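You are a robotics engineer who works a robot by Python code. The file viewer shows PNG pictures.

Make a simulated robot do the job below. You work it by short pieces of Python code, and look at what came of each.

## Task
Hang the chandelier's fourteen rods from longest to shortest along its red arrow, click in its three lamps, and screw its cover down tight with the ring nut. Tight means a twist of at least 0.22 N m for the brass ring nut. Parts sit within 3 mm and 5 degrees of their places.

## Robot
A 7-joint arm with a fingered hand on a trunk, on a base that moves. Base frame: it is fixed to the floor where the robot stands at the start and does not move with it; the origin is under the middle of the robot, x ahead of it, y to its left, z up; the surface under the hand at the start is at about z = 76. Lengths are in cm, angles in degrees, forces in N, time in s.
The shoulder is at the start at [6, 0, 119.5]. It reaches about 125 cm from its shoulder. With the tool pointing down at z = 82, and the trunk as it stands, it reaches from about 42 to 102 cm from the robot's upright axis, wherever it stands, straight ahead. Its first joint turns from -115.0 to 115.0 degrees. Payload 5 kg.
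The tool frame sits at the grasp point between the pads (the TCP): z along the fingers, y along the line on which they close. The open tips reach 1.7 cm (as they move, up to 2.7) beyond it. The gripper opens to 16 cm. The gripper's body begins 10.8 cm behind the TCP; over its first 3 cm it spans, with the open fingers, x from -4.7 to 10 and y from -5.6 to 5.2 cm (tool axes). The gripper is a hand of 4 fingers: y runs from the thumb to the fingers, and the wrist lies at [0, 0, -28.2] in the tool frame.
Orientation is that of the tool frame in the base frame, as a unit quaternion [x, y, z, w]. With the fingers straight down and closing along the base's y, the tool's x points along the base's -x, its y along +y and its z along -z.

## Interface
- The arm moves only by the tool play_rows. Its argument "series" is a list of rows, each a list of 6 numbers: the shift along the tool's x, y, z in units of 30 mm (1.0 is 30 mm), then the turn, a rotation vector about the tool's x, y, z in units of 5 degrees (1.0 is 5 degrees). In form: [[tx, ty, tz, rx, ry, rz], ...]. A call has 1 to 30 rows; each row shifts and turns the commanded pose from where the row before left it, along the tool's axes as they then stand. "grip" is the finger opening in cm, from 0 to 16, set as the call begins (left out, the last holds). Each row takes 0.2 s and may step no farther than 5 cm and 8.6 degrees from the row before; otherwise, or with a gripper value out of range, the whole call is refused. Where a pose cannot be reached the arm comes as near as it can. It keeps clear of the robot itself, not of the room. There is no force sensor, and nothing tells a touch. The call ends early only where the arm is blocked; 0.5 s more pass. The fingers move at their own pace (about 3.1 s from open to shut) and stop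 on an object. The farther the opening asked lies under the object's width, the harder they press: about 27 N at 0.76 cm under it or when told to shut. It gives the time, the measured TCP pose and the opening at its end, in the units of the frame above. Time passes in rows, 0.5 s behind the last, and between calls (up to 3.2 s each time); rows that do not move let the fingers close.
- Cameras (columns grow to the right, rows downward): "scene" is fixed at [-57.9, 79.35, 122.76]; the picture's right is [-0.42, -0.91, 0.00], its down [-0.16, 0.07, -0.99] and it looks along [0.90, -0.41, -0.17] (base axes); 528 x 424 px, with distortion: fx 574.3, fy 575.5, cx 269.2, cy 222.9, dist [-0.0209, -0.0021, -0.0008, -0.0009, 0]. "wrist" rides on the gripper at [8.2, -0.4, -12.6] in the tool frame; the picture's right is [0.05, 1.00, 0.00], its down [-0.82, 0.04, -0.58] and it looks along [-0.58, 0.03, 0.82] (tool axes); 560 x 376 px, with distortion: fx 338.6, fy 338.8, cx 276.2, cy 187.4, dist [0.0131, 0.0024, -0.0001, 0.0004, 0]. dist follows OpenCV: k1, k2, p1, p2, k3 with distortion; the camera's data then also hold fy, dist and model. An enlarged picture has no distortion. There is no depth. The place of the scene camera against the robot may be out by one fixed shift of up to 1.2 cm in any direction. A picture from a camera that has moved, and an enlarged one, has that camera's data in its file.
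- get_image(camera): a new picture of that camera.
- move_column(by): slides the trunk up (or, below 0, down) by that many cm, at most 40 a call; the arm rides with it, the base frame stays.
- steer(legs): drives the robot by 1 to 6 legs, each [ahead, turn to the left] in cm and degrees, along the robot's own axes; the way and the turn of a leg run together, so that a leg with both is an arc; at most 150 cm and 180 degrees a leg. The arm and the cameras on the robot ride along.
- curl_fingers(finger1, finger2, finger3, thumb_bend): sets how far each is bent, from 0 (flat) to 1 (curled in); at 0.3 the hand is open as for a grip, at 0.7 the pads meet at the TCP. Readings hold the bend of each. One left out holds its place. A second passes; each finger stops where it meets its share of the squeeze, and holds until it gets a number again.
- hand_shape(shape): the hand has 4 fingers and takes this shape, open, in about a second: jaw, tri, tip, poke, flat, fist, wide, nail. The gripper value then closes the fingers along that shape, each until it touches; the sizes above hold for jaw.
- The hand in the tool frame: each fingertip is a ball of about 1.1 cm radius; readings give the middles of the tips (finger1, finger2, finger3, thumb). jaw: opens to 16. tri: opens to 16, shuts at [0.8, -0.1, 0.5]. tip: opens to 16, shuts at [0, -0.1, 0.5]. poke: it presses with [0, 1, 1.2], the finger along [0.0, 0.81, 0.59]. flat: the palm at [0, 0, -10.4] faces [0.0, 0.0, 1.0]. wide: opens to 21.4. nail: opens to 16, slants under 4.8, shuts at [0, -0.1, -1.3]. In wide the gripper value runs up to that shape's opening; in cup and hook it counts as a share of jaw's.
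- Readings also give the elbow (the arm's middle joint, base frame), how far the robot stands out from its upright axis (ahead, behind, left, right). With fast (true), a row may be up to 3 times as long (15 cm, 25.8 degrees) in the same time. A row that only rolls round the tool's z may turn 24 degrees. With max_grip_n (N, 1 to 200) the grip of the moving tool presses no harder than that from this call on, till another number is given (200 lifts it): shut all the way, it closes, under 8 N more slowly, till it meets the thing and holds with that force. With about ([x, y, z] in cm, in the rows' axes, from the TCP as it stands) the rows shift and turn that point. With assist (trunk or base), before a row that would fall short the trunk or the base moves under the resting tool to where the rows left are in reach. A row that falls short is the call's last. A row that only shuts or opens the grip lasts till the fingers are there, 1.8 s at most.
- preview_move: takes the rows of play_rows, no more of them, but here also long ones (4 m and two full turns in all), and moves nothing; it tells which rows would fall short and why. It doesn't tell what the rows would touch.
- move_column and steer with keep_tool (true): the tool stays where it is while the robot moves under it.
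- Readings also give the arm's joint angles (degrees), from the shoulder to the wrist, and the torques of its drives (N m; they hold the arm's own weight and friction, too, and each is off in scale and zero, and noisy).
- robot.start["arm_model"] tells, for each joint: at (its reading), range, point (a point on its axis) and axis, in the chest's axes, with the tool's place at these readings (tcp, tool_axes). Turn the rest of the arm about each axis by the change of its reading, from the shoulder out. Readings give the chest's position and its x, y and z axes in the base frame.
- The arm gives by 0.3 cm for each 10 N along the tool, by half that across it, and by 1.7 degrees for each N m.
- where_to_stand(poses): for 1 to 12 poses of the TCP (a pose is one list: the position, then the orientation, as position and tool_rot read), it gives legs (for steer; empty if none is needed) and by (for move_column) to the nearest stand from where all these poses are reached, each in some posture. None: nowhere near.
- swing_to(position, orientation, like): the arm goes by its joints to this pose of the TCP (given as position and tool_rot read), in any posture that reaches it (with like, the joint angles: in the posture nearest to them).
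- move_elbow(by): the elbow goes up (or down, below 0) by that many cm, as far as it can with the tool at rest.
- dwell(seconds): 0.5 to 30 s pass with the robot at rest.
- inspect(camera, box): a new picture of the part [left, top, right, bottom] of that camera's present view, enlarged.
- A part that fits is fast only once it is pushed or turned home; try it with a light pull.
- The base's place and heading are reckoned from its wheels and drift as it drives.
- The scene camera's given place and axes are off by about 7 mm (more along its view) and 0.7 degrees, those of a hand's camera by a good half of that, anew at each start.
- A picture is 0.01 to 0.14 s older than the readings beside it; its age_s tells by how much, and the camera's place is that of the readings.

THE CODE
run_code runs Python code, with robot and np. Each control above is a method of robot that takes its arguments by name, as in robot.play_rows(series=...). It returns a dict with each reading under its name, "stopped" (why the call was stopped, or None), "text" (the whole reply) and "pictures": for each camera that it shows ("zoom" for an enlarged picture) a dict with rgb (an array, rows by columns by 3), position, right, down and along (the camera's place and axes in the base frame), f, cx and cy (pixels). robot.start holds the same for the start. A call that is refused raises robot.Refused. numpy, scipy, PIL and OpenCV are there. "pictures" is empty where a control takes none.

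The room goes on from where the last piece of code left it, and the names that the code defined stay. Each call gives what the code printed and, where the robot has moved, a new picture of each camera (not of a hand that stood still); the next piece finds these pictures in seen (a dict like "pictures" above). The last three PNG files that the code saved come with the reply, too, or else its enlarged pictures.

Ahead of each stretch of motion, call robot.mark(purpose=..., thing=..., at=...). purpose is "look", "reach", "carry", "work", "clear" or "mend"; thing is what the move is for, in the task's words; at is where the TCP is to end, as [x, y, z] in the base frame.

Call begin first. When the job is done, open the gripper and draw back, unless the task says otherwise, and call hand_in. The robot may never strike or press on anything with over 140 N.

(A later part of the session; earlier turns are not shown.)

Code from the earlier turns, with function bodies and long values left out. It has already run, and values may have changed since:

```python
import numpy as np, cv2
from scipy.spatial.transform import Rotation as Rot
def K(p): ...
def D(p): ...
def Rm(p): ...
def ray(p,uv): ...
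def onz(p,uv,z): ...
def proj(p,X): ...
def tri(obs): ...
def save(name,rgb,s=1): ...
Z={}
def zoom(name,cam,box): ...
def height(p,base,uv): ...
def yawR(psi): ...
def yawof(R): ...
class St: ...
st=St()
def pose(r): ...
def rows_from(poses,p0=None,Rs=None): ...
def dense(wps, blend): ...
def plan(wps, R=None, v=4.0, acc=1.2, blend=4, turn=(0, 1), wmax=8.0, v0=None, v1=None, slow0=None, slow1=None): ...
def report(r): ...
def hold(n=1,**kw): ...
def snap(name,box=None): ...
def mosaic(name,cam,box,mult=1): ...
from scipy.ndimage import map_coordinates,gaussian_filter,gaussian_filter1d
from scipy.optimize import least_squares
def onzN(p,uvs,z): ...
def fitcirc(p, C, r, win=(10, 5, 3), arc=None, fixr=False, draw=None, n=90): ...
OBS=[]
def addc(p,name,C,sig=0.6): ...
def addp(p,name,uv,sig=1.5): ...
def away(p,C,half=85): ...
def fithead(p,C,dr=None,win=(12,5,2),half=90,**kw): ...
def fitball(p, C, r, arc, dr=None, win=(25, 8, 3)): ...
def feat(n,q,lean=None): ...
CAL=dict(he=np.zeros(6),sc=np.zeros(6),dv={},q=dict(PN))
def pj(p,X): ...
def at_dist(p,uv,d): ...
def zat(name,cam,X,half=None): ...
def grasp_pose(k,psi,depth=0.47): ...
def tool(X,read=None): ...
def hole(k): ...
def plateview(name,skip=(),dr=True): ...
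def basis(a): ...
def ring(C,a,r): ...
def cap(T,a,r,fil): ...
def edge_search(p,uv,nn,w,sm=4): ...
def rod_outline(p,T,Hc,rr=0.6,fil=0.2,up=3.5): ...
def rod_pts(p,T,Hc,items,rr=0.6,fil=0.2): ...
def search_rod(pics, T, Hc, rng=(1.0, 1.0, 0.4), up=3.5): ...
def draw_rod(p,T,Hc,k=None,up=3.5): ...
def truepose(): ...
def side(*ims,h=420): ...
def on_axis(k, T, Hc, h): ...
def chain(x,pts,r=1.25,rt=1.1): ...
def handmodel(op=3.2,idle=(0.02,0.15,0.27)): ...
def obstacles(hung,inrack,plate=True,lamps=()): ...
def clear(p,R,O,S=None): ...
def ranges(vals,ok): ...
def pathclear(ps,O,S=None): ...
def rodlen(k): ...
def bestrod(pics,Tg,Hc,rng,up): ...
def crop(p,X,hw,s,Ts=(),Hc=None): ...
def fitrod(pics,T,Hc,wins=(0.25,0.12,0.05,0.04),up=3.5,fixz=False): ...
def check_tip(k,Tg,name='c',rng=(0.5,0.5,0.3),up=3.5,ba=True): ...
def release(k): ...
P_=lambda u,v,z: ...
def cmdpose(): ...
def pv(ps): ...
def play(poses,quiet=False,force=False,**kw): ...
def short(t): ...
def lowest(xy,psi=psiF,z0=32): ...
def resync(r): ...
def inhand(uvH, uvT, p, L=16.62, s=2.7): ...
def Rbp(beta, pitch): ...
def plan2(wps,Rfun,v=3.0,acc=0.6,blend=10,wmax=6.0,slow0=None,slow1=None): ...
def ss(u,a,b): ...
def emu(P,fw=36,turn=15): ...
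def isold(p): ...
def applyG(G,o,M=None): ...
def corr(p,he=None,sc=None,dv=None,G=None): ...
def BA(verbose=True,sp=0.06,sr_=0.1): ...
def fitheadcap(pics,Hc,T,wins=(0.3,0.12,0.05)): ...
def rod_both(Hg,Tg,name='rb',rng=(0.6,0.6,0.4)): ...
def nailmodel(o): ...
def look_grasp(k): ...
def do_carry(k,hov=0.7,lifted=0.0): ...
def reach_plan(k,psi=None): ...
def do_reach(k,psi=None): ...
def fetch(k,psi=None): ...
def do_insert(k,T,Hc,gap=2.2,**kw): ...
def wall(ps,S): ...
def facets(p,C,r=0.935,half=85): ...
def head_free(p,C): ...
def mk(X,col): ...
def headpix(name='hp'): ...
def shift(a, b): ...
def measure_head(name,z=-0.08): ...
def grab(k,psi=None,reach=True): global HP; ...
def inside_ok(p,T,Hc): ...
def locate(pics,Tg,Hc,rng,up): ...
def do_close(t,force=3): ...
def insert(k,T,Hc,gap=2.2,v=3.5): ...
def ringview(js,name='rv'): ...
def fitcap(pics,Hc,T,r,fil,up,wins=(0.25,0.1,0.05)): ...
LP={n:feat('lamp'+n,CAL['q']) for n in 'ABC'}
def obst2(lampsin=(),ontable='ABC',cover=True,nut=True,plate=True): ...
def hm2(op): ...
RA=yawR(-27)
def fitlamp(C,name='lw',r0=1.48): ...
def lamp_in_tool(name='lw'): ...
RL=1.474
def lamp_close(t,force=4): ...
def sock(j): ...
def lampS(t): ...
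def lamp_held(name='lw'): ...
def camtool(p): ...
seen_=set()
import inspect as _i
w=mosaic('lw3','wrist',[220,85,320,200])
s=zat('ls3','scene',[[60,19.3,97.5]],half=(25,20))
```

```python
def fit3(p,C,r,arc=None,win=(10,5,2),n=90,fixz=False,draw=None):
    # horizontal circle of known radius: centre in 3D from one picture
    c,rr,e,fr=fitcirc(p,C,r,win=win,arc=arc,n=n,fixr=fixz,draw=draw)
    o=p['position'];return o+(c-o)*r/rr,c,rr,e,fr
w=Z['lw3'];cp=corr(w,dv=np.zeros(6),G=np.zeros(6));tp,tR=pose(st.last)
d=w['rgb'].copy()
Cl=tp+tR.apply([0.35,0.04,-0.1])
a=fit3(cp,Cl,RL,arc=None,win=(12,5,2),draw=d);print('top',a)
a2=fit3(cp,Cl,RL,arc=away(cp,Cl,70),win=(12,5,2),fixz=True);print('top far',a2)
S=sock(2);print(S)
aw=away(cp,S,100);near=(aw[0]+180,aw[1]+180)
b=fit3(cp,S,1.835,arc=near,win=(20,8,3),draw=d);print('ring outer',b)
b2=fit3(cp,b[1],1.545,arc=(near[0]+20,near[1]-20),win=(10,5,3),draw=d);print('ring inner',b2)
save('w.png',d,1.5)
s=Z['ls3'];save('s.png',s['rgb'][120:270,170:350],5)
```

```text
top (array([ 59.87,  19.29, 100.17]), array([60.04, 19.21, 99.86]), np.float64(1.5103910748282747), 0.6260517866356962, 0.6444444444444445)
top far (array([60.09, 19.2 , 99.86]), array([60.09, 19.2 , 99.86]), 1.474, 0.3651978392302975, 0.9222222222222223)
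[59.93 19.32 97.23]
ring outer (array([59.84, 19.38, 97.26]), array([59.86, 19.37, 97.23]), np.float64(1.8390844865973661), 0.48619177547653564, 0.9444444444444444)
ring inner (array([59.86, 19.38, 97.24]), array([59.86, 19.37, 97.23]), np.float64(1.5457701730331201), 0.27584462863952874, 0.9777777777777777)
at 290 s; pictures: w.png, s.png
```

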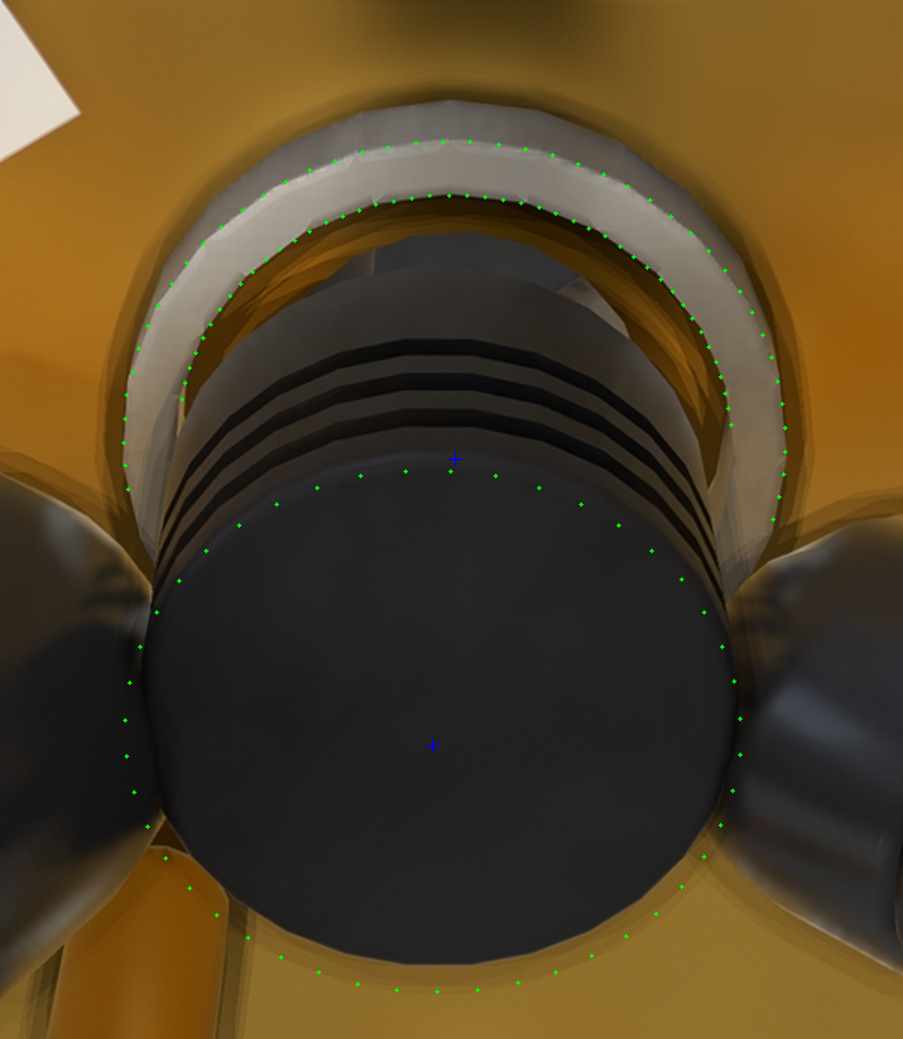

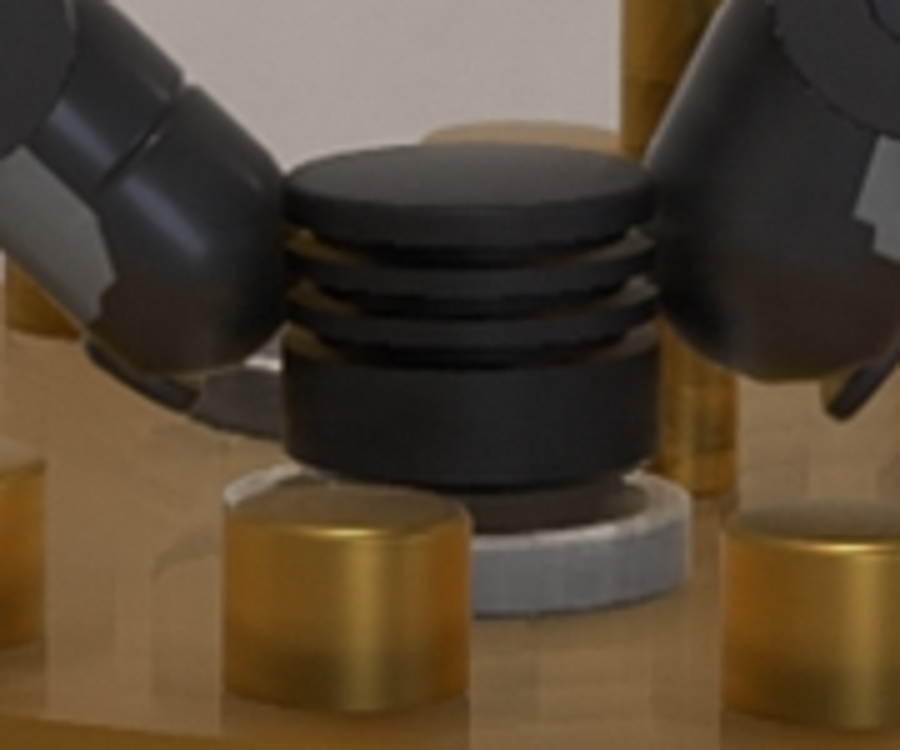

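```python
def circpts(C,r,a0=0,a1=360,n=60,Rr=None):
    th=np.radians(np.linspace(a0,a1,n));P=np.c_[r*np.cos(th),r*np.sin(th),0*th]
    return np.array(C)+(P if Rr is None else Rr.apply(P))
def drawc(img,p,P,s=1,off=(0,0),col=(0,255,0)):
    for q in proj(p,P): cv2.circle(img,(int(round((q[0]-off[0]+.5)*s-.5)),int(round((q[1]-off[1]+.5)*s-.5))),1,col,-1)
cs=corr(Z['ls3'])
big=cv2.resize(Z['ls3']['rgb'][120:270,170:350],None,fx=5,fy=5,interpolation=cv2.INTER_CUBIC)
drawc(big,cs,circpts(sock(2),1.835),5,(170,120));drawc(big,cs,circpts(sock(2)-[0,0,.6],1.835),5,(170,120))
off=np.array([0.23,-0.17,0])
L=sock(2)+off;L[2]=99.8
drawc(big,cs,circpts(L,RL),5,(170,120),(255,0,0));drawc(big,cs,circpts(L-[0,0,2.2],RL),5,(170,120),(255,0,0))
save('s.png',big)
d=Z['lw3']['rgb'].copy()
for zt in (99.7,99.8,99.9):
    Ct=np.array([60.09,19.2,zt]);t=fitcirc(cp,Ct,RL,win=(8,4,2),arc=away(cp,Ct,70),fixr=True)
    Cb=np.array([60.05,19.22,zt-2.2]);aw=away(cp,Cb,45);bt=fitcirc(cp,Cb,RL,win=(10,4,2),arc=(aw[0]+180,aw[1]+180),fixr=True,draw=d if zt==99.8 else None)
    print(zt,RA.inv().apply(t[0]-b2[1]).round(3),t[3],RA.inv().apply(bt[0]-b2[1]).round(3),bt[3])
save('w.png',d,1.5)
```

```text
99.7 [-0.21 -0.06 -2.47] 0.9888888888888889 [-0.22 -0.07 -0.27] 0.9222222222222223
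99.8 [-0.27  0.03 -2.57] 0.8333333333333334 [-0.18 -0.07 -0.37] 0.9222222222222223
99.9 [-0.25 -0.05 -2.67] 0.9222222222222223 [-0.13 -0.07 -0.47] 0.9444444444444444
at 290 s; pictures: s.png, w.png
```

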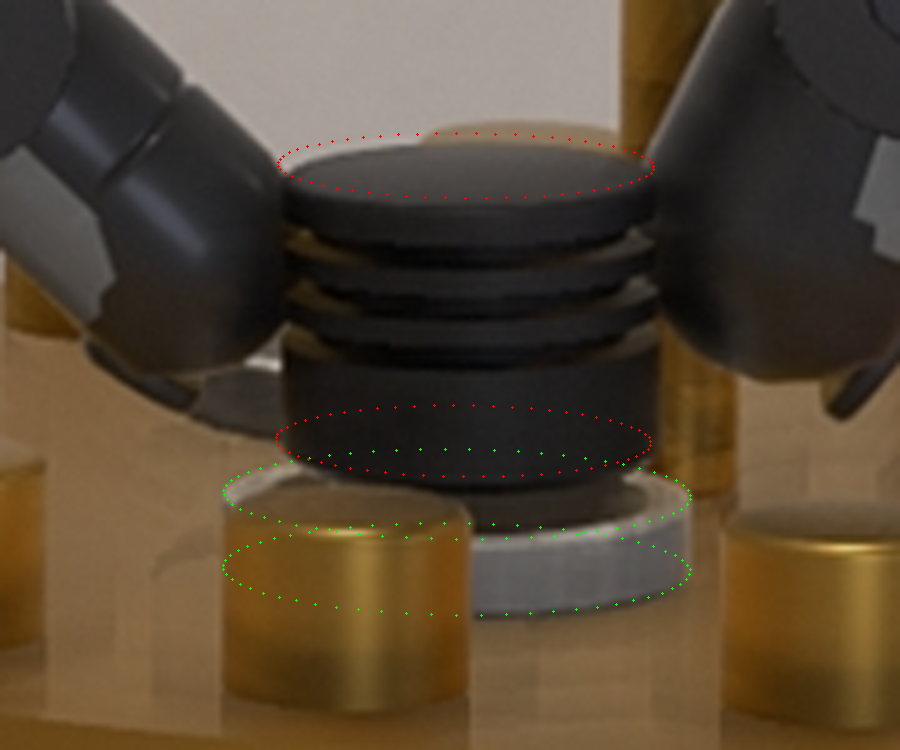

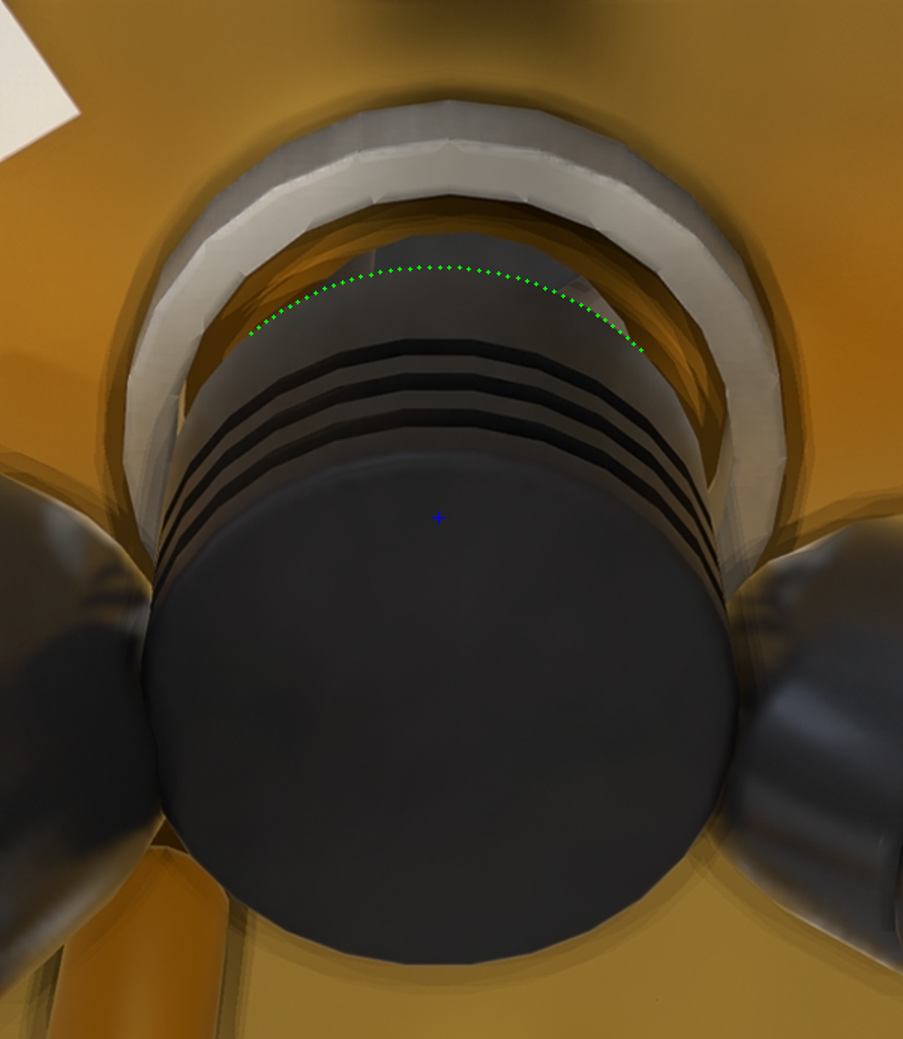

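```python
def zoom2(name,j,half=(25,20)):
    w=mosaic(name+'w','wrist',[220,85,320,200]);s=zat(name+'s','scene',[sock(j)+[0,0,0.6]],half=half)
    return w,s
def scrop(s,X,hw=(90,75),k=5):
    cs=corr(s);u=proj(cs,X)[0];x0,y0=int(u[0]-hw[0]),int(u[1]-hw[1]);x0=max(x0,0);y0=max(y0,0)
    return cv2.resize(s['rgb'][y0:y0+2*hw[1],x0:x0+2*hw[0]],None,fx=k,fy=k,interpolation=cv2.INTER_CUBIC),cs,(x0,y0)
def lampshow(s,j,zt=98.83,k=5,off=(0,0)):
    big,cs,o=scrop(s,sock(j)+[0,0,1],k=k)
    drawc(big,cs,circpts(sock(j),1.835),k,o)
    L=sock(j)+np.r_[off,0];L[2]=zt;drawc(big,cs,circpts(L,RL),k,o,(255,0,0));return big
p1=st.p+st.R.apply([0.22,0.09,0.0]);p2=p1-[0,0,0.75]
robot.mark(purpose='carry',thing='first lamp',at=[float(x) for x in p2])
ps=[(st.p+st.R.apply([0.12,0.05,0.0]),st.R),(p1-[0,0,0.05],st.R),(p1-[0,0,0.15],st.R),(p1-[0,0,0.3],st.R),(p1-[0,0,0.45],st.R),(p1-[0,0,0.6],st.R),(p2,st.R)]
r=play(ps)
print(r['fingertips'],r['joint torques'])
w,s=zoom2('l4',2);save('w.png',w['rgb']);save('s.png',lampshow(s,2))
```

```text
t 291.5 pos [60.   19.03 99.08] err [-0.09 -0.08  0.11] roterr [-0.   -0.   -0.07] yaw -27.1 grip 2.33 stopped None
[[3.01, 11.33, -0.61], [-0.06, 2.35, 0.67], [-2.96, 10.59, -0.12], [0.0, -2.46, 0.35]] [-1.48, -34.11, -1.26, -15.99, 0.69, -0.02, 0.23]
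at 291 s; pictures: scene, wrist, w.png, s.png
```

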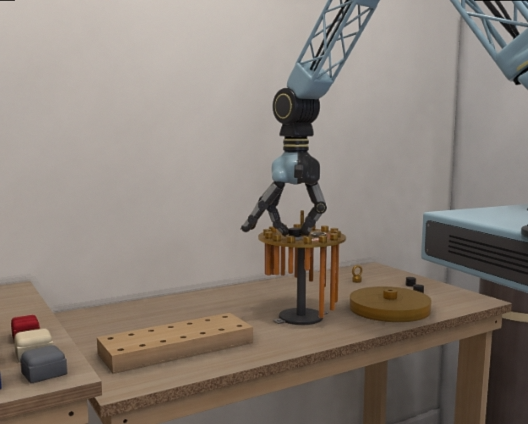

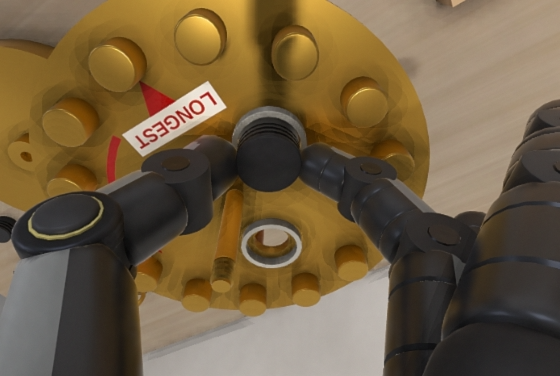

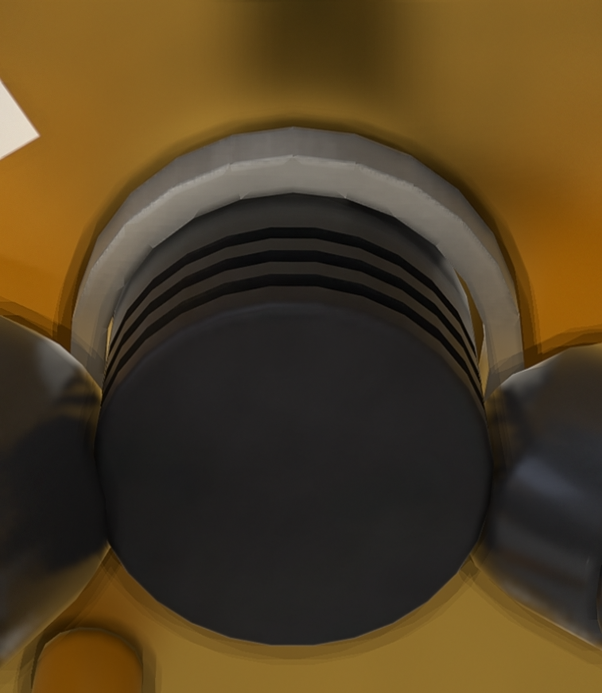

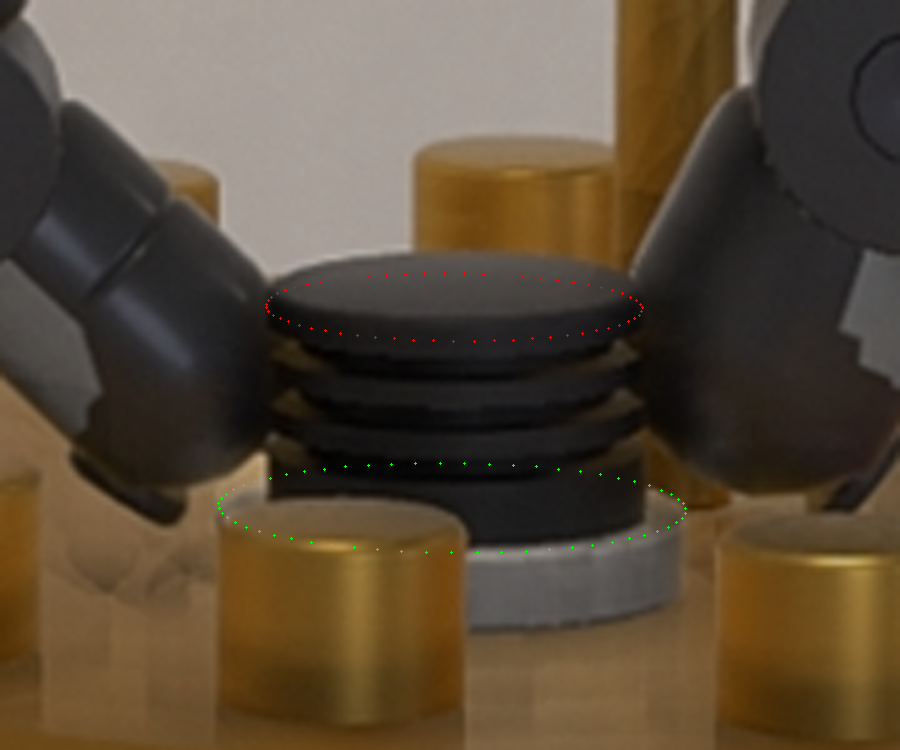

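```python
zh=st.p[2]-0.17
robot.mark(purpose='work',thing='first lamp',at=[float(st.p[0]),float(st.p[1]),float(zh)])
P=st.p.copy()
def zrows(zs,P=None,R=None):
    P=st.p.copy() if P is None else P;R=st.R if R is None else R
    return [(np.array([P[0],P[1],z]),R) for z in zs]
r=play(zrows([zh+0.12,zh+0.06,zh,zh-0.1,zh-0.25,zh-0.42,zh-0.6]),grip=0,max_grip_n=25)
print(r['fingertips'],r['joint torques'])
w,s=zoom2('l5',2);save('w.png',w['rgb']);save('s.png',lampshow(s,2))
```

```text
t 293.0 pos [60.11 19.06 98.68] err [ 0.02 -0.05  0.48] roterr [ 0.08 -0.14  0.04] yaw -27.0 grip 2.41 stopped None
[[2.99, 10.42, 0.13], [0.03, 2.22, 0.52], [-3.01, 9.49, 0.43], [0.01, -2.29, 0.45]] [0.15, -25.7, -1.13, -11.18, 0.6, -0.03, 0.07]
at 293 s; pictures: scene, wrist, w.png, s.png
```

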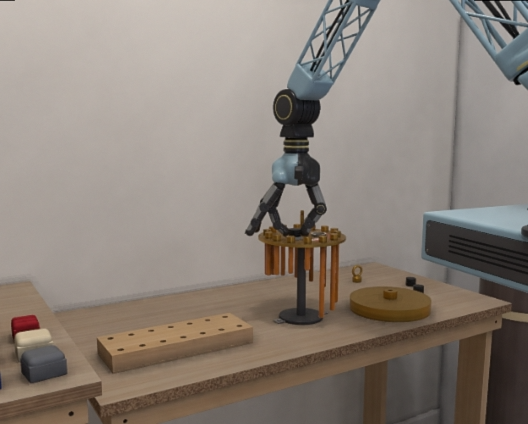

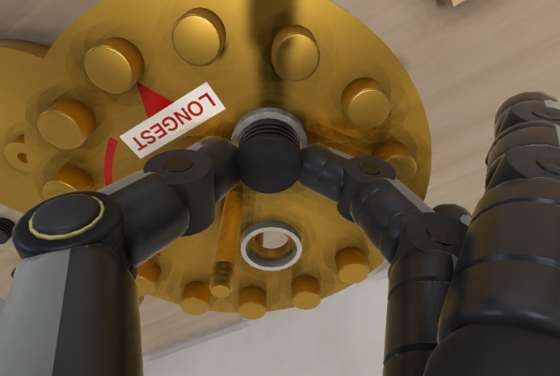

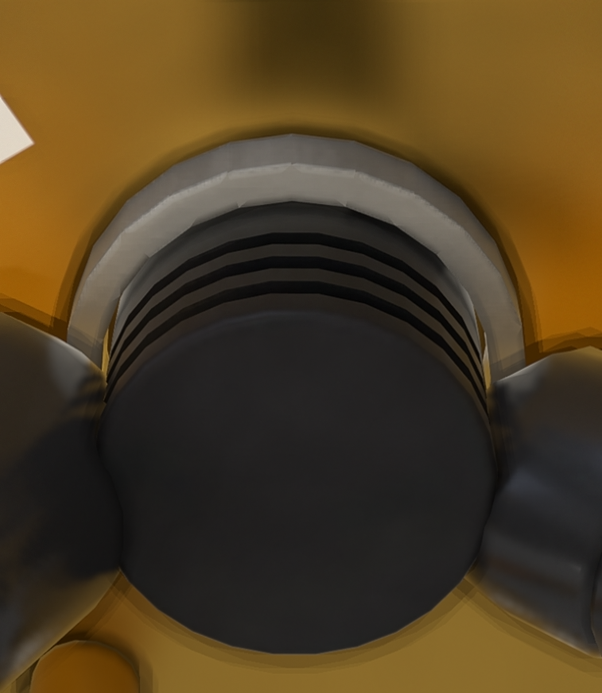

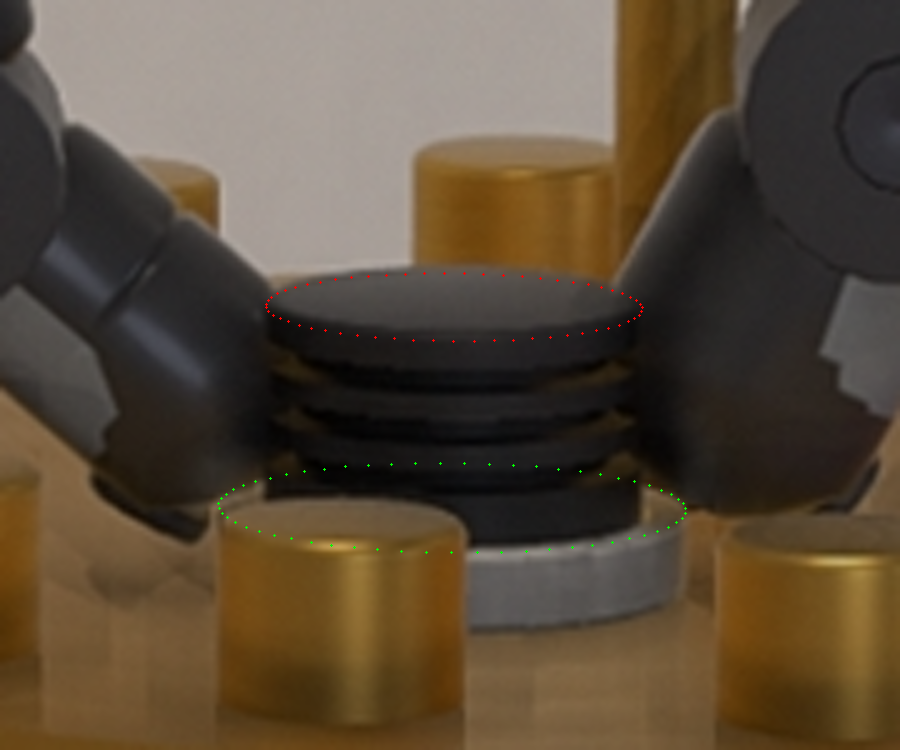

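```python
robot.mark(purpose='work',thing='first lamp',at=[float(st.p[0]),float(st.p[1]),99.1])
r=play(zrows([98.45,98.65,98.8,98.92,99.02,99.1]),grip=0,max_grip_n=4)
print(r['fingertips'],r['joint torques'])
w,s=zoom2('l6',2);save('w.png',w['rgb']);save('s.png',lampshow(s,2))
```

```text
t 294.7 pos [60.18 18.99 98.94] err [ 0.09 -0.12 -0.16] roterr [-0.   -0.    0.04] yaw -27.0 grip 2.29 stopped None
[[3.01, 10.16, 0.1], [-0.03, 2.34, 0.63], [-2.94, 10.16, 0.11], [0.01, -2.34, 0.6]] [-0.82, -37.9, -1.26, -16.42, 0.86, 0.91, 0.25]
at 295 s; pictures: scene, wrist, w.png, s.png
```

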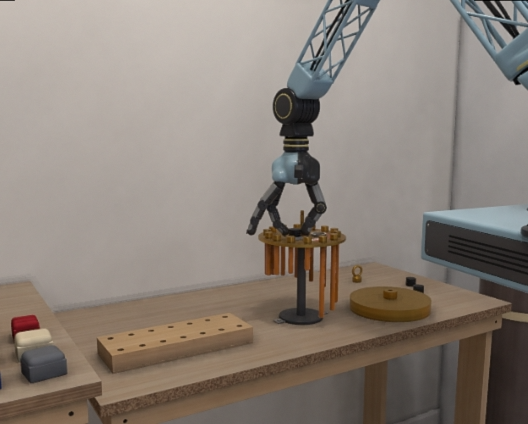

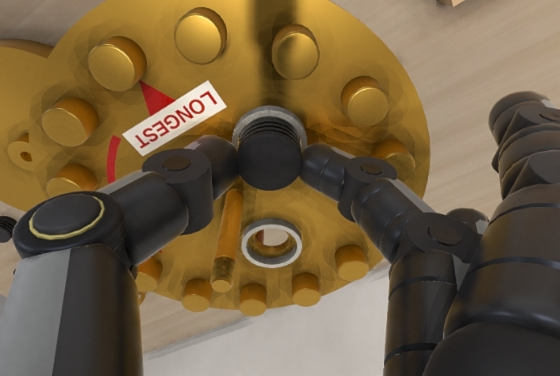

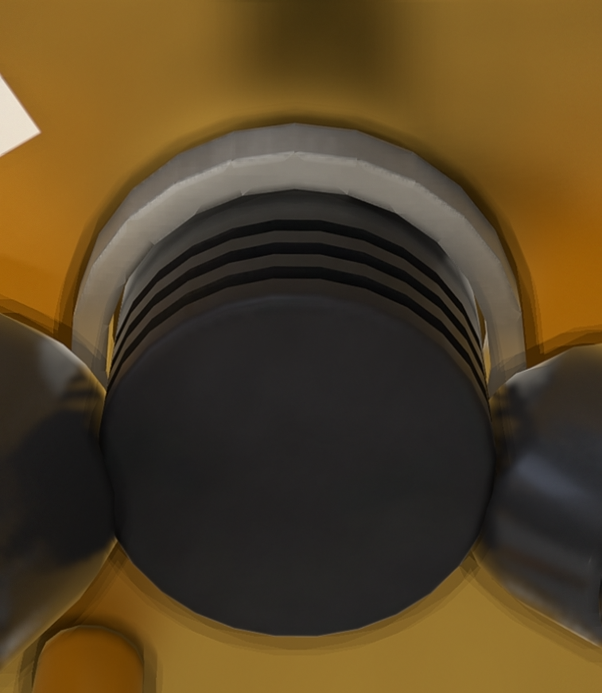

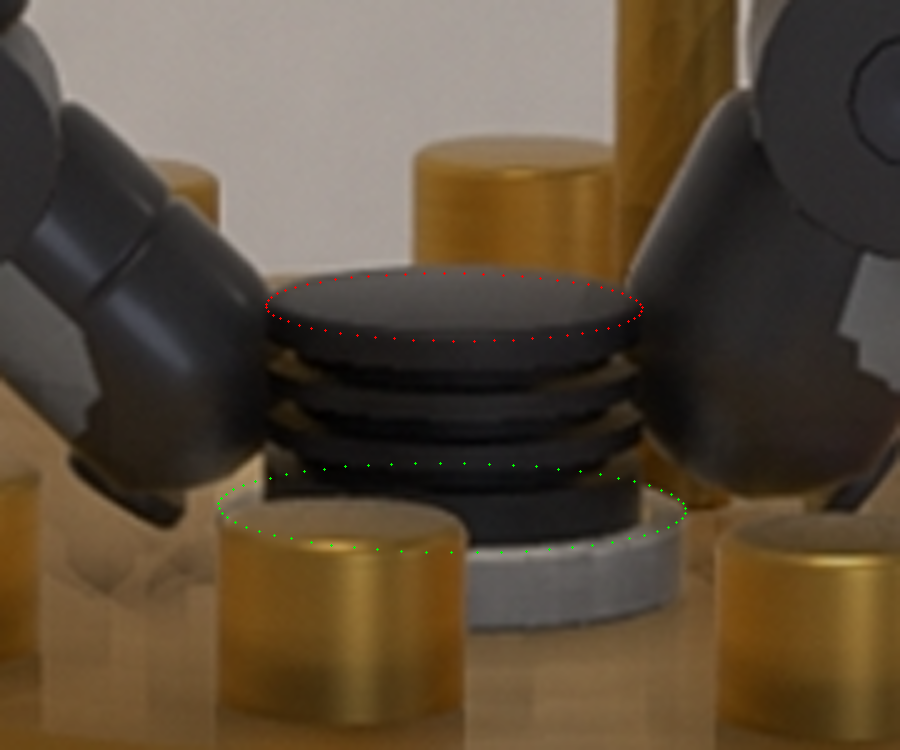

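```python
def hmd(op,idle=(9.5,0.45)):
    S=hm2(op);E=[]
    for x in (-3,3):
        for t in np.linspace(0,1,8): E.append([x,idle[0]+(6.6-idle[0])*t,idle[1]+(-5.6-idle[1])*t,1.15])
    return np.vstack([S,E])
ys=np.arange(-230,95,5)
for j,lin in ((0,(2,)),(1,(2,0)),(1,(2,)),(0,(2,1))):
    O=[o for o in obst2(lin,'') if o[0] not in ('plate',) and 'sock' not in o[0] and 'ring' not in o[0]]
    res=[]
    for y in ys:
        p=np.r_[sock(j)[:2],98.7];a=clear(p,yawR(y),O,hmd(2.4));p[2]=98.95;b_=clear(p,yawR(y),O,hmd(3.8,(10.1,0.1)));res.append((min(a,b_)[0],int(y),min(a,b_)[1]))
    print(j,lin,[(round(a,2),y,n) for a,y,n in sorted(res,reverse=True)[:10]])
print([o[0] for o in obst2((2,),'')])
```

```text
0 (2,) [(np.float64(0.74), -140, 'head4'), (np.float64(0.58), 80, 'head0'), (np.float64(0.53), -145, 'head3'), (np.float64(0.46), 90, 'head1'), (np.float64(0.43), 85, 'head0'), (np.float64(0.38), -135, 'head5'), (np.float64(0.32), -150, 'head3'), (np.float64(0.15), 75, 'head13'), (np.float64(0.14), -155, 'head3'), (np.float64(0.02), -130, 'head5')]
1 (2, 0) [(np.float64(0.68), -155, 'head4'), (np.float64(0.65), -15, 'head8'), (np.float64(0.56), -150, 'head6'), (np.float64(0.47), -20, 'head8'), (np.float64(0.39), -145, 'head6'), (np.float64(0.39), -10, 'head10'), (np.float64(0.32), -25, 'head8'), (np.float64(0.27), -50, 'stud'), (np.float64(0.27), -140, 'head6'), (np.float64(0.23), -120, 'head6')]
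1 (2,) [(np.float64(0.68), -155, 'head4'), (np.float64(0.65), -15, 'head8'), (np.float64(0.56), -150, 'head6'), (np.float64(0.47), -20, 'head8'), (np.float64(0.39), -145, 'head6'), (np.float64(0.39), -10, 'head10'), (np.float64(0.32), -25, 'head8'), (np.float64(0.27), -50, 'stud'), (np.float64(0.27), -140, 'head6'), (np.float64(0.23), -120, 'head6')]
0 (2, 1) [(np.float64(0.74), -140, 'head4'), (np.float64(0.58), 80, 'head0'), (np.float64(0.53), -145, 'head3'), (np.float64(0.46), 90, 'head1'), (np.float64(0.43), 85, 'head0'), (np.float64(0.38), -135, 'head5'), (np.float64(0.32), -150, 'head3'), (np.float64(0.15), 75, 'head13'), (np.float64(0.14), -155, 'head3'), (np.float64(0.02), -130, 'head5')]
['stud', 'ring0', 'ring1', 'ring2', 'head0', 'rod0', 'head1', 'rod1', 'head2', 'rod2', 'head3', 'rod3', 'head4', 'rod4', 'head5', 'rod5', 'head6', 'rod6', 'head7', 'rod7', 'head8', 'rod8', 'head9', 'rod9', 'head10', 'rod10', 'head11', 'rod11', 'head12', 'rod12', 'head13', 'rod13', 'plate', 'lamp@2', 'cover', 'knob', 'nut', 'post', 'foot', 'rack1']
at 295 s; pictures: none, as the robot has not moved
```

```python
MP=np.array([8.17,-0.42,-12.62]);MR=Rot.from_rotvec([-28.11,-26.69,84.06],degrees=True)
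def camfix(w,tp=None,tR=None):
    # wrist camera from the commanded pose and the mean mount
    if tp is None: tp,tR=w['cmd']
    he=CAL['he'];o=tp+tR.apply(MP+he[:3]);M=tR*MR*Rot.from_rotvec(he[3:],degrees=True)
    q=dict(w);A=M.as_matrix().T;q.update(position=o,right=A[0],down=A[1],along=A[2]);return q
w=Z['lw3'];cf=camfix(w);tp,tR=w['cmd'];print(cf['position'],cp['position'],cf['along'],cp['along'])
Ct=np.array([59.95,19.15,99.71]);t=fitcirc(cf,Ct,RL,win=(25,8,2),arc=away(cf,Ct,70),fixr=True);print(tR.inv().apply(t[0]-tp),t[3])
t=fitcirc(cf,sock(2),1.545,win=(25,8,2),arc=(near[0]+20,near[1]-20));print('ring',t)
RC=yawR(-60);goal=np.r_[LP['C'][:2],81.0]
O=[o for o in obst2((2,),'BC') if o[0]!='rack1']
P0=st.p.copy()
ps=plan([np.r_[P0[:2],107.5],np.r_[63.5,-2,107.5],np.r_[goal[:2],92],goal],RC,v=4.2,acc=1.0,blend=5,turn=(0.15,0.85),slow0=(1.5,0.8),slow1=(1.5,0.8))
print(len(ps),pathclear(ps[3:],O,hm2(4.2)),pathclear(ps[:3],[o for o in O if o[0] not in('lamp@2','plate','ring2')],hm2(4.0)),pv(ps)[:80])
print([ (round(clear(p,R,O,hm2(4.2))[0],1),clear(p,R,O,hm2(4.2))[1]) for p,R in ps])
```

```text
[ 52.85  22.7  112.54] [ 52.85  22.79 112.63] [ 0.53 -0.23 -0.81] [ 0.53 -0.24 -0.81]
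[0.36 0.1  0.01] 0.9777777777777777
ring (array([59.83, 19.32, 97.23]), np.float64(1.537061720253902), 0.31332950336186627, 0.9777777777777777)
22 (np.float64(1.23450451894846), 'lamp@2') (np.float64(0.9596818521534822), 'head9') every row is in reach
[(np.float64(0.3), 'lamp@2'), (np.float64(0.6), 'lamp@2'), (np.float64(1.4), 'lamp@2'), (np.float64(2.1), 'stud'), (np.float64(3.5), 'stud'), (np.float64(2.7), 'stud'), (np.float64(4.0), 'stud'), (np.float64(3.7), 'stud'), (np.float64(6.1), 'stud'), (np.float64(6.7), 'head5'), (np.float64(6.7), 'head4'), (np.float64(8.1), 'plate'), (np.float64(10.5), 'plate'), (np.float64(13.7), 'plate'), (np.float64(14.0), 'nut'), (np.float64(11.8), 'nut'), (np.float64(8.6), 'lampC'), (np.float64(5.6), 'lampC'), (np.float64(3.6), 'lampC'), (np.float64(2.5), 'lampC'), (np.float64(1.9), 'lampC'), (np.float64(1.4), 'lampC')]
at 295 s; pictures: scene, wrist
```

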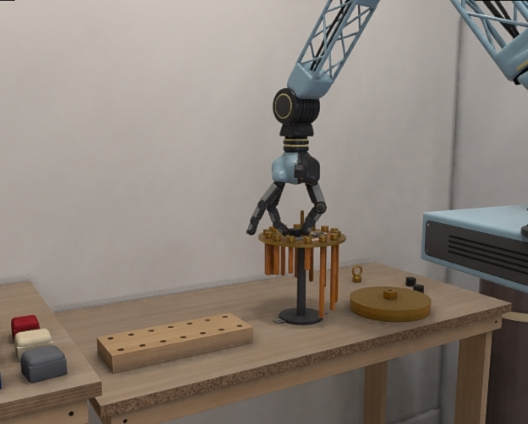

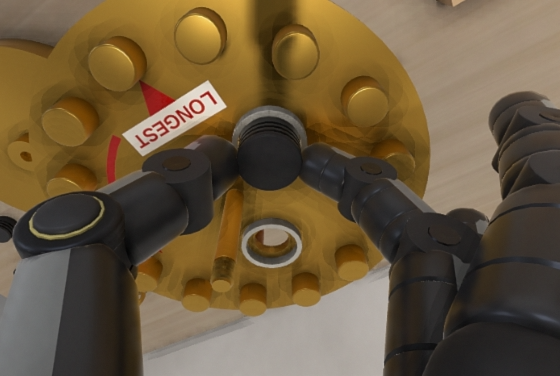

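```python
robot.mark(purpose='clear',thing='first lamp',at=[float(P0[0]),float(P0[1]),float(P0[2])])
r=hold(1,grip=4.2,quiet=True);print(r['grip_width'],r['fingertips'])
robot.mark(purpose='reach',thing='second lamp',at=[float(x) for x in goal])
r=play(ps)
def lampfix(n,name='lw'):
    C=np.r_[LP[n][:2],78.25];w=zat(name,'wrist',[C],half=(46,31));cf=camfix(w);dr=w['rgb'].copy()
    c=fitcirc(cf,C,RL,win=(30,10,3),arc=away(cf,C,85));c2=fitcirc(cf,c[0],RL,win=(5,2),arc=away(cf,C,75),fixr=True,draw=dr)
    return c,c2,dr
c,c2,dr=lampfix('C');print(c,c2);save('w.png',dr)
```

```text
4.19 [[2.94, 12.07, -1.03], [0.02, 3.18, 0.6], [-2.98, 12.45, -1.53], [-0.06, -3.47, 0.43]]
t 301.3 pos [ 66.47 -23.86  81.03] err [-0.06 -0.04  0.03] roterr [ 0.26 -0.02  0.16] yaw -59.8 grip 4.19 stopped None
(array([ 66.46, -23.77,  78.25]), np.float64(1.479699584008479), 0.24862911244245436, 1.0) (array([ 66.46, -23.78,  78.25]), 1.474, 0.24202326190747592, 1.0)
at 301 s; pictures: scene, wrist, w.png
```

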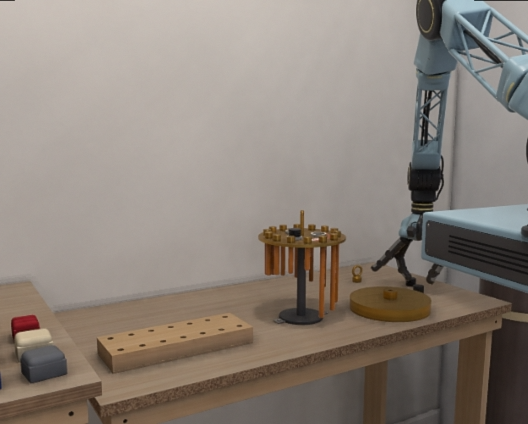

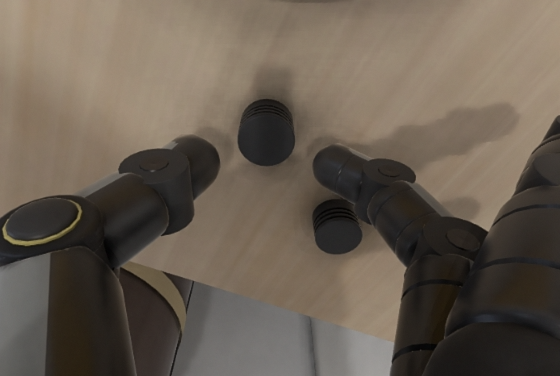

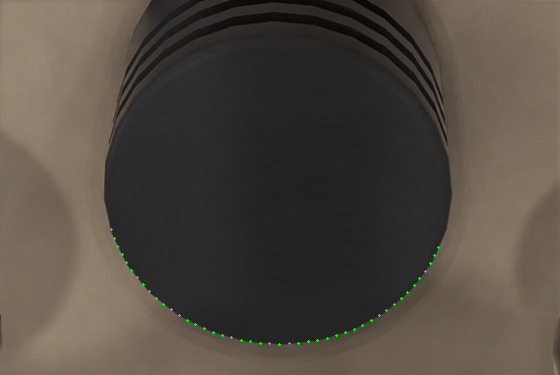

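```python
LP['C']=c2[0].copy()
cb=lampfix('B');print(cb[0],cb[1]);LP['B']=cb[1][0].copy()
w=mosaic('ft','wrist',[165,120,365,200]);cf=camfix(w);tp,tR=w['cmd'];d=w['rgb'].copy()
def fitball(cf,C,r,a0,a1,d=None):
    img=cf['rgb'].astype(np.float32);C=np.array(C,float);o=cf['position']
    for win in (20,8,3):
        v=C-o;L=np.linalg.norm(v);v/=L;e1=np.cross(cf['down'],v);e1/=np.linalg.norm(e1);e2=np.cross(v,e1)
        th=np.radians(np.linspace(a0,a1,50));U=np.outer(np.cos(th),e1)+np.outer(np.sin(th),e2)
        uv=proj(cf,C+r*U);nn=proj(cf,C+(r+.01)*U)-uv;sc=np.linalg.norm(nn,axis=1)/.01;nn/=np.linalg.norm(nn,axis=1)[:,None]
        s=np.arange(-win-3,win+3,.25);P=uv[:,None]+s[None,:,None]*nn[:,None]
        pr=map_coordinates(img.sum(2),[P[...,1],P[...,0]],order=1,mode='nearest');g=gaussian_filter1d(pr,4,axis=1,order=1);g[:,np.abs(s)>win]=0
        e=s[g.argmax(1)]/sc
        x=least_squares(lambda x:x[0]*np.cos(th)+x[1]*np.sin(th)+x[2]-e,[0,0,0],loss='cauchy',f_scale=0.02).x
        C=C+x[0]*e1+x[1]*e2;r+=x[2]
    if d is not None: drawc(d,cf,C+r*U)
    return C,r
ftp=np.array(st.last['fingertips']);print(ftp)
for i,(a0,a1) in ((1,(110,290)),(3,(-110,60))):
    C,rr=fitball(cf,tp+tR.apply(ftp[i]),1.1,a0,a1,d);t=tR.inv().apply(C-tp);o=tR.inv().apply(cf['position']-tp)
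    print(i,t,rr,o+(t-o)*(ftp[i][2]-o[2])/(t[2]-o[2]))
save('w.png',d)
```

```text
(array([ 73.93, -27.11,  78.25]), np.float64(1.4699605389824992), 0.223107268792094, 1.0) (array([ 73.93, -27.11,  78.25]), 1.474, 0.24021314378589814, 1.0)
[[ 2.99 12.12 -1.19]
 [ 0.02  3.18  0.6 ]
 [-2.98 12.45 -1.53]
 [-0.06 -3.47  0.43]]
1 [0.04 3.22 0.6 ] 1.051917437952934 [0.04 3.22 0.6 ]
3 [ 0.02 -3.4   0.5 ] 1.2064528219312727 [ 0.07 -3.39  0.43]
at 301 s; pictures: w.png
```

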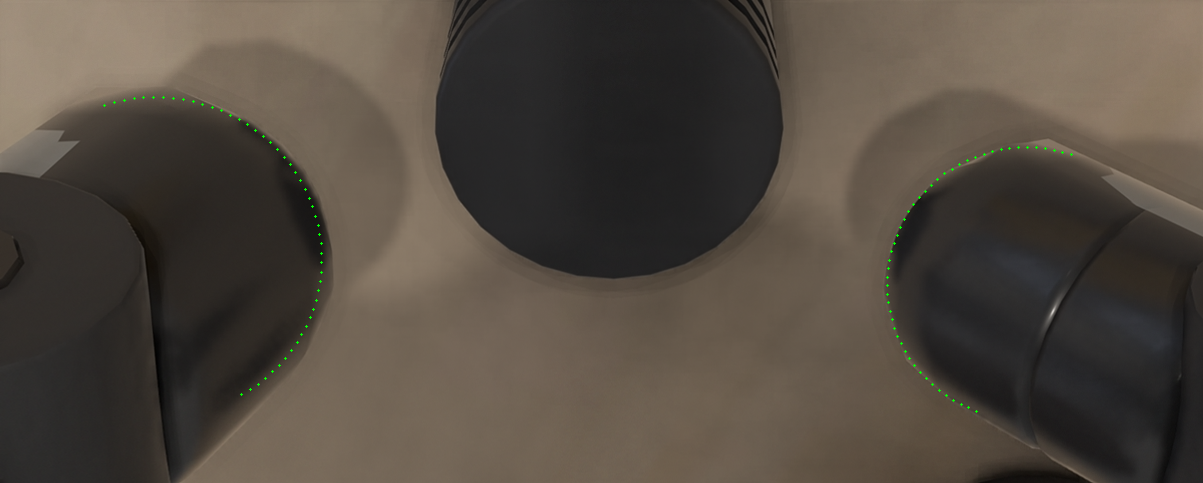

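```python
X0=0.06
def lamp_pick(n,thing):
    g=LP[n]-st.R.apply([X0,0.0,0]);g[2]=78.33
    robot.mark(purpose='reach',thing=thing,at=[float(x) for x in g])
    ps=plan([g],v=1.0,acc=0.5);play(ps,quiet=True)
    r=hold(2,grip=0,max_grip_n=4,quiet=True)
    for i in range(3):
        gap=r['fingertips'][1][1]-r['fingertips'][3][1]
        if gap>5.3: print('gap',gap,'waiting');r=hold(2,quiet=True)
    print('t',r['time_s'],'grip',r['grip_width'],r['fingertips'],r['position'],st.p);assert 4.5<gap<5.35
def lamp_tool(name='lw',zt=0.08):
    w=mosaic(name,'wrist',[220,140,313,202]);cf=camfix(w);tp,tR=w['cmd'];d=w['rgb'].copy();best=None
    for x in (0.06,0.25,-0.15,0.45):
        C=tp+tR.apply([x,0.03,zt]);c=fitcirc(cf,C,RL,win=(12,5,2),arc=away(cf,C,60),fixr=True)
        if best is None or (c[3],-c[2])>(best[3],-best[2]): best=c
    drawc(d,cf,circpts(best[0],RL))
    return tR.inv().apply(best[0]-tp),best[3],d
lamp_pick('C','second lamp')
t,fr,d=lamp_tool();print(t,fr);save('w.png',d)
```

```text
t 303.9 grip 2.52 [[3.0, 11.32, -0.61], [0.03, 2.42, 0.58], [-3.05, 11.34, -0.5], [-0.06, -2.42, 0.38]] [66.54, -23.86, 78.33] [ 66.49 -23.83  78.33]
[0.08 0.09 0.08] 1.0
at 304 s; pictures: scene, wrist, w.png
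```

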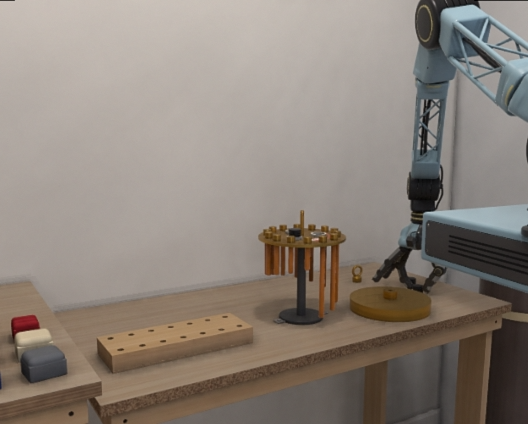

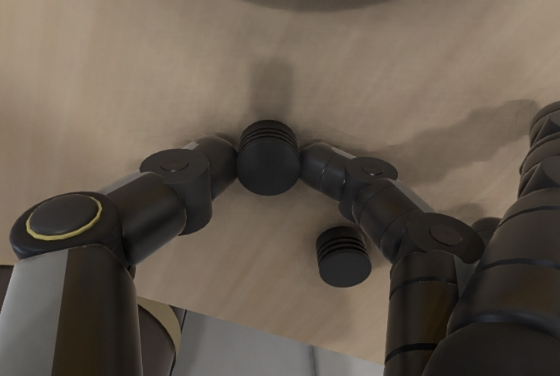

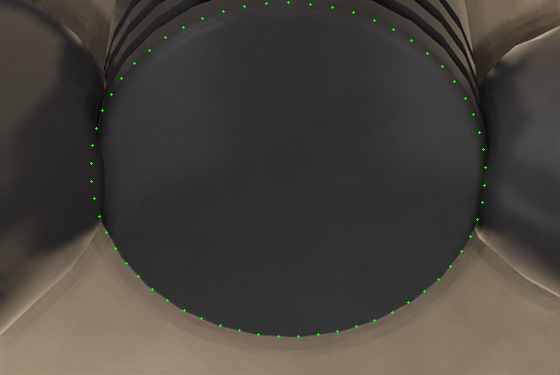

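```python
def lamp_carry(j,psi,t,lin,ontable,thing,go=True,via=None):
    R=yawR(psi);goal=sock(j)-R.apply([t[0],t[1],0]);goal[2]=99.9;P0=st.p.copy()
    O=[o for o in obst2(lin,ontable) if o[0]!='rack1']
    wps=[np.r_[P0[:2],90]]+(via or [np.r_[goal[0]+1.5,-3,107.5]])+[np.r_[goal[:2],107.5],goal]
    ps=plan(wps,R,v=3.6,acc=0.8,blend=4.5,turn=(0.1,0.78),wmax=7,slow0=(1.2,0.7),slow1=(2.0,0.7))
    S=np.vstack([hm2(2.5),lampS(t)])
    print(len(ps),[(round(float(clear(p,R_,O,S)[0]),1),clear(p,R_,O,S)[1]) for p,R_ in ps],pv(ps)[:60])
    if go:
        robot.mark(purpose='carry',thing=thing,at=[float(x) for x in goal]);r=play(ps);print(r['fingertips'],r['joint angles'])
lamp_carry(0,-141,t,(2,),'B','second lamp',go=False)
```

```text
25 [(3.3, 'lampB'), (3.3, 'lampB'), (3.7, 'lampB'), (4.9, 'lampB'), (6.9, 'lampB'), (9.5, 'cover'), (11.4, 'cover'), (13.0, 'cover'), (14.8, 'knob'), (15.5, 'knob'), (16.1, 'head4'), (14.4, 'plate'), (12.7, 'plate'), (11.3, 'plate'), (9.9, 'head3'), (8.3, 'head3'), (7.4, 'head3'), (6.4, 'stud'), (3.9, 'stud'), (2.2, 'stud'), (2.0, 'stud'), (2.0, 'stud'), (1.8, 'ring0'), (1.1, 'ring0'), (0.6, 'ring0')] every row is in reach
at 304 s; pictures: scene, wrist
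```

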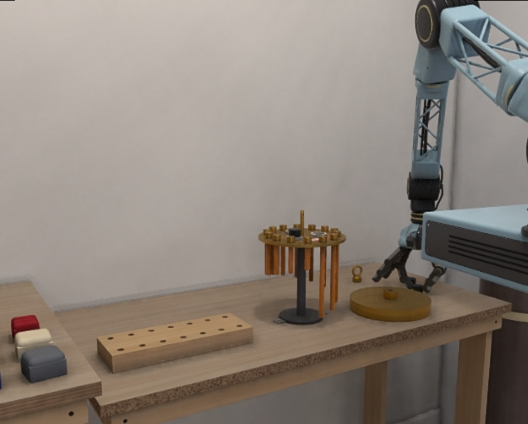

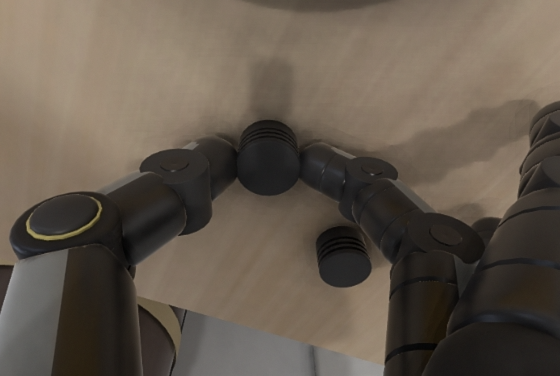

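```python
lamp_carry(0,-141,t,(2,),'B','second lamp')
def lamp_vs_ring(name,j,zt):
    w,s=zoom2(name,j);cf=camfix(w);tp,tR=w['cmd'];d=w['rgb'].copy();S=sock(j)
    aw=away(cf,S,75);near=(aw[0]+180,aw[1]+180);best=None
    for dx in (0,-0.15,0.15):
        ri=fitcirc(cf,S+tR.apply([dx,0,0]),1.545,win=(12,5,2),arc=near,fixr=True);ro=fitcirc(cf,ri[0],1.835,win=(4,2),arc=near,fixr=True)
        sc=ri[3]+ro[3]-10*np.linalg.norm(ri[0]-ro[0])
        if best is None or sc>best[0]: best=(sc,ri,ro)
    _,ri,ro=best;rc=(ri[0]+ro[0])/2;drawc(d,cf,circpts(rc,1.545,*near));drawc(d,cf,circpts(rc,1.835,*near))
    Ct=tp+tR.apply([t[0],t[1],0]);Ct[2]=zt;tt=fitcirc(cf,Ct,RL,win=(12,5,2),arc=away(cf,Ct,60),fixr=True,draw=d)
    Cb=tt[0]-[0,0,2.2];aw=away(cf,Cb,45);bt=fitcirc(cf,Cb,RL,win=(10,4,2),arc=(aw[0]+180,aw[1]+180),fixr=True,draw=d)
    ot,ob=tR.inv().apply(tt[0]-rc),tR.inv().apply(bt[0]-rc)
    print('ring',rc,ri[3],ro[3],'top off',ot,tt[3],'bottom off',ob,bt[3],'in tool',tR.inv().apply(tt[0]-tp))
    save('w.png',d,1.3);save('s.png',lampshow(s,j,zt,off=(tt[0]-rc)[:2]));return ot,ob
ot,ob=lamp_vs_ring('c1',0,99.82)
```

```text
25 [(3.3, 'lampB'), (3.3, 'lampB'), (3.7, 'lampB'), (4.9, 'lampB'), (6.9, 'lampB'), (9.5, 'cover'), (11.4, 'cover'), (13.0, 'cover'), (14.8, 'knob'), (15.5, 'knob'), (16.1, 'head4'), (14.4, 'plate'), (12.7, 'plate'), (11.3, 'plate'), (9.9, 'head3'), (8.3, 'head3'), (7.4, 'head3'), (6.4, 'stud'), (3.9, 'stud'), (2.2, 'stud'), (2.0, 'stud'), (2.0, 'stud'), (1.8, 'ring0'), (1.1, 'ring0'), (0.6, 'ring0')] every row is in reach
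t 309.5 pos [ 60.55  12.29 100.01] err [-0.03 -0.17  0.11] roterr [-0.04  0.11  0.26] yaw -140.7 grip 2.52 stopped None
[[2.98, 10.59, -0.16], [0.03, 2.42, 0.58], [-3.02, 10.54, -0.07], [-0.06, -2.42, 0.38]] [-48.6, 34.0, -40.5, 114.3, 32.1, 43.2, 39.6]
ring [60.72 12.57 97.23] 1.0 0.8777777777777778 top off [-0.1   0.1  -2.59] 1.0 bottom off [-0.13  0.08 -0.39] 1.0 in tool [0.08 0.1  0.08]
at 309 s; pictures: scene, wrist, w.png, s.png
```

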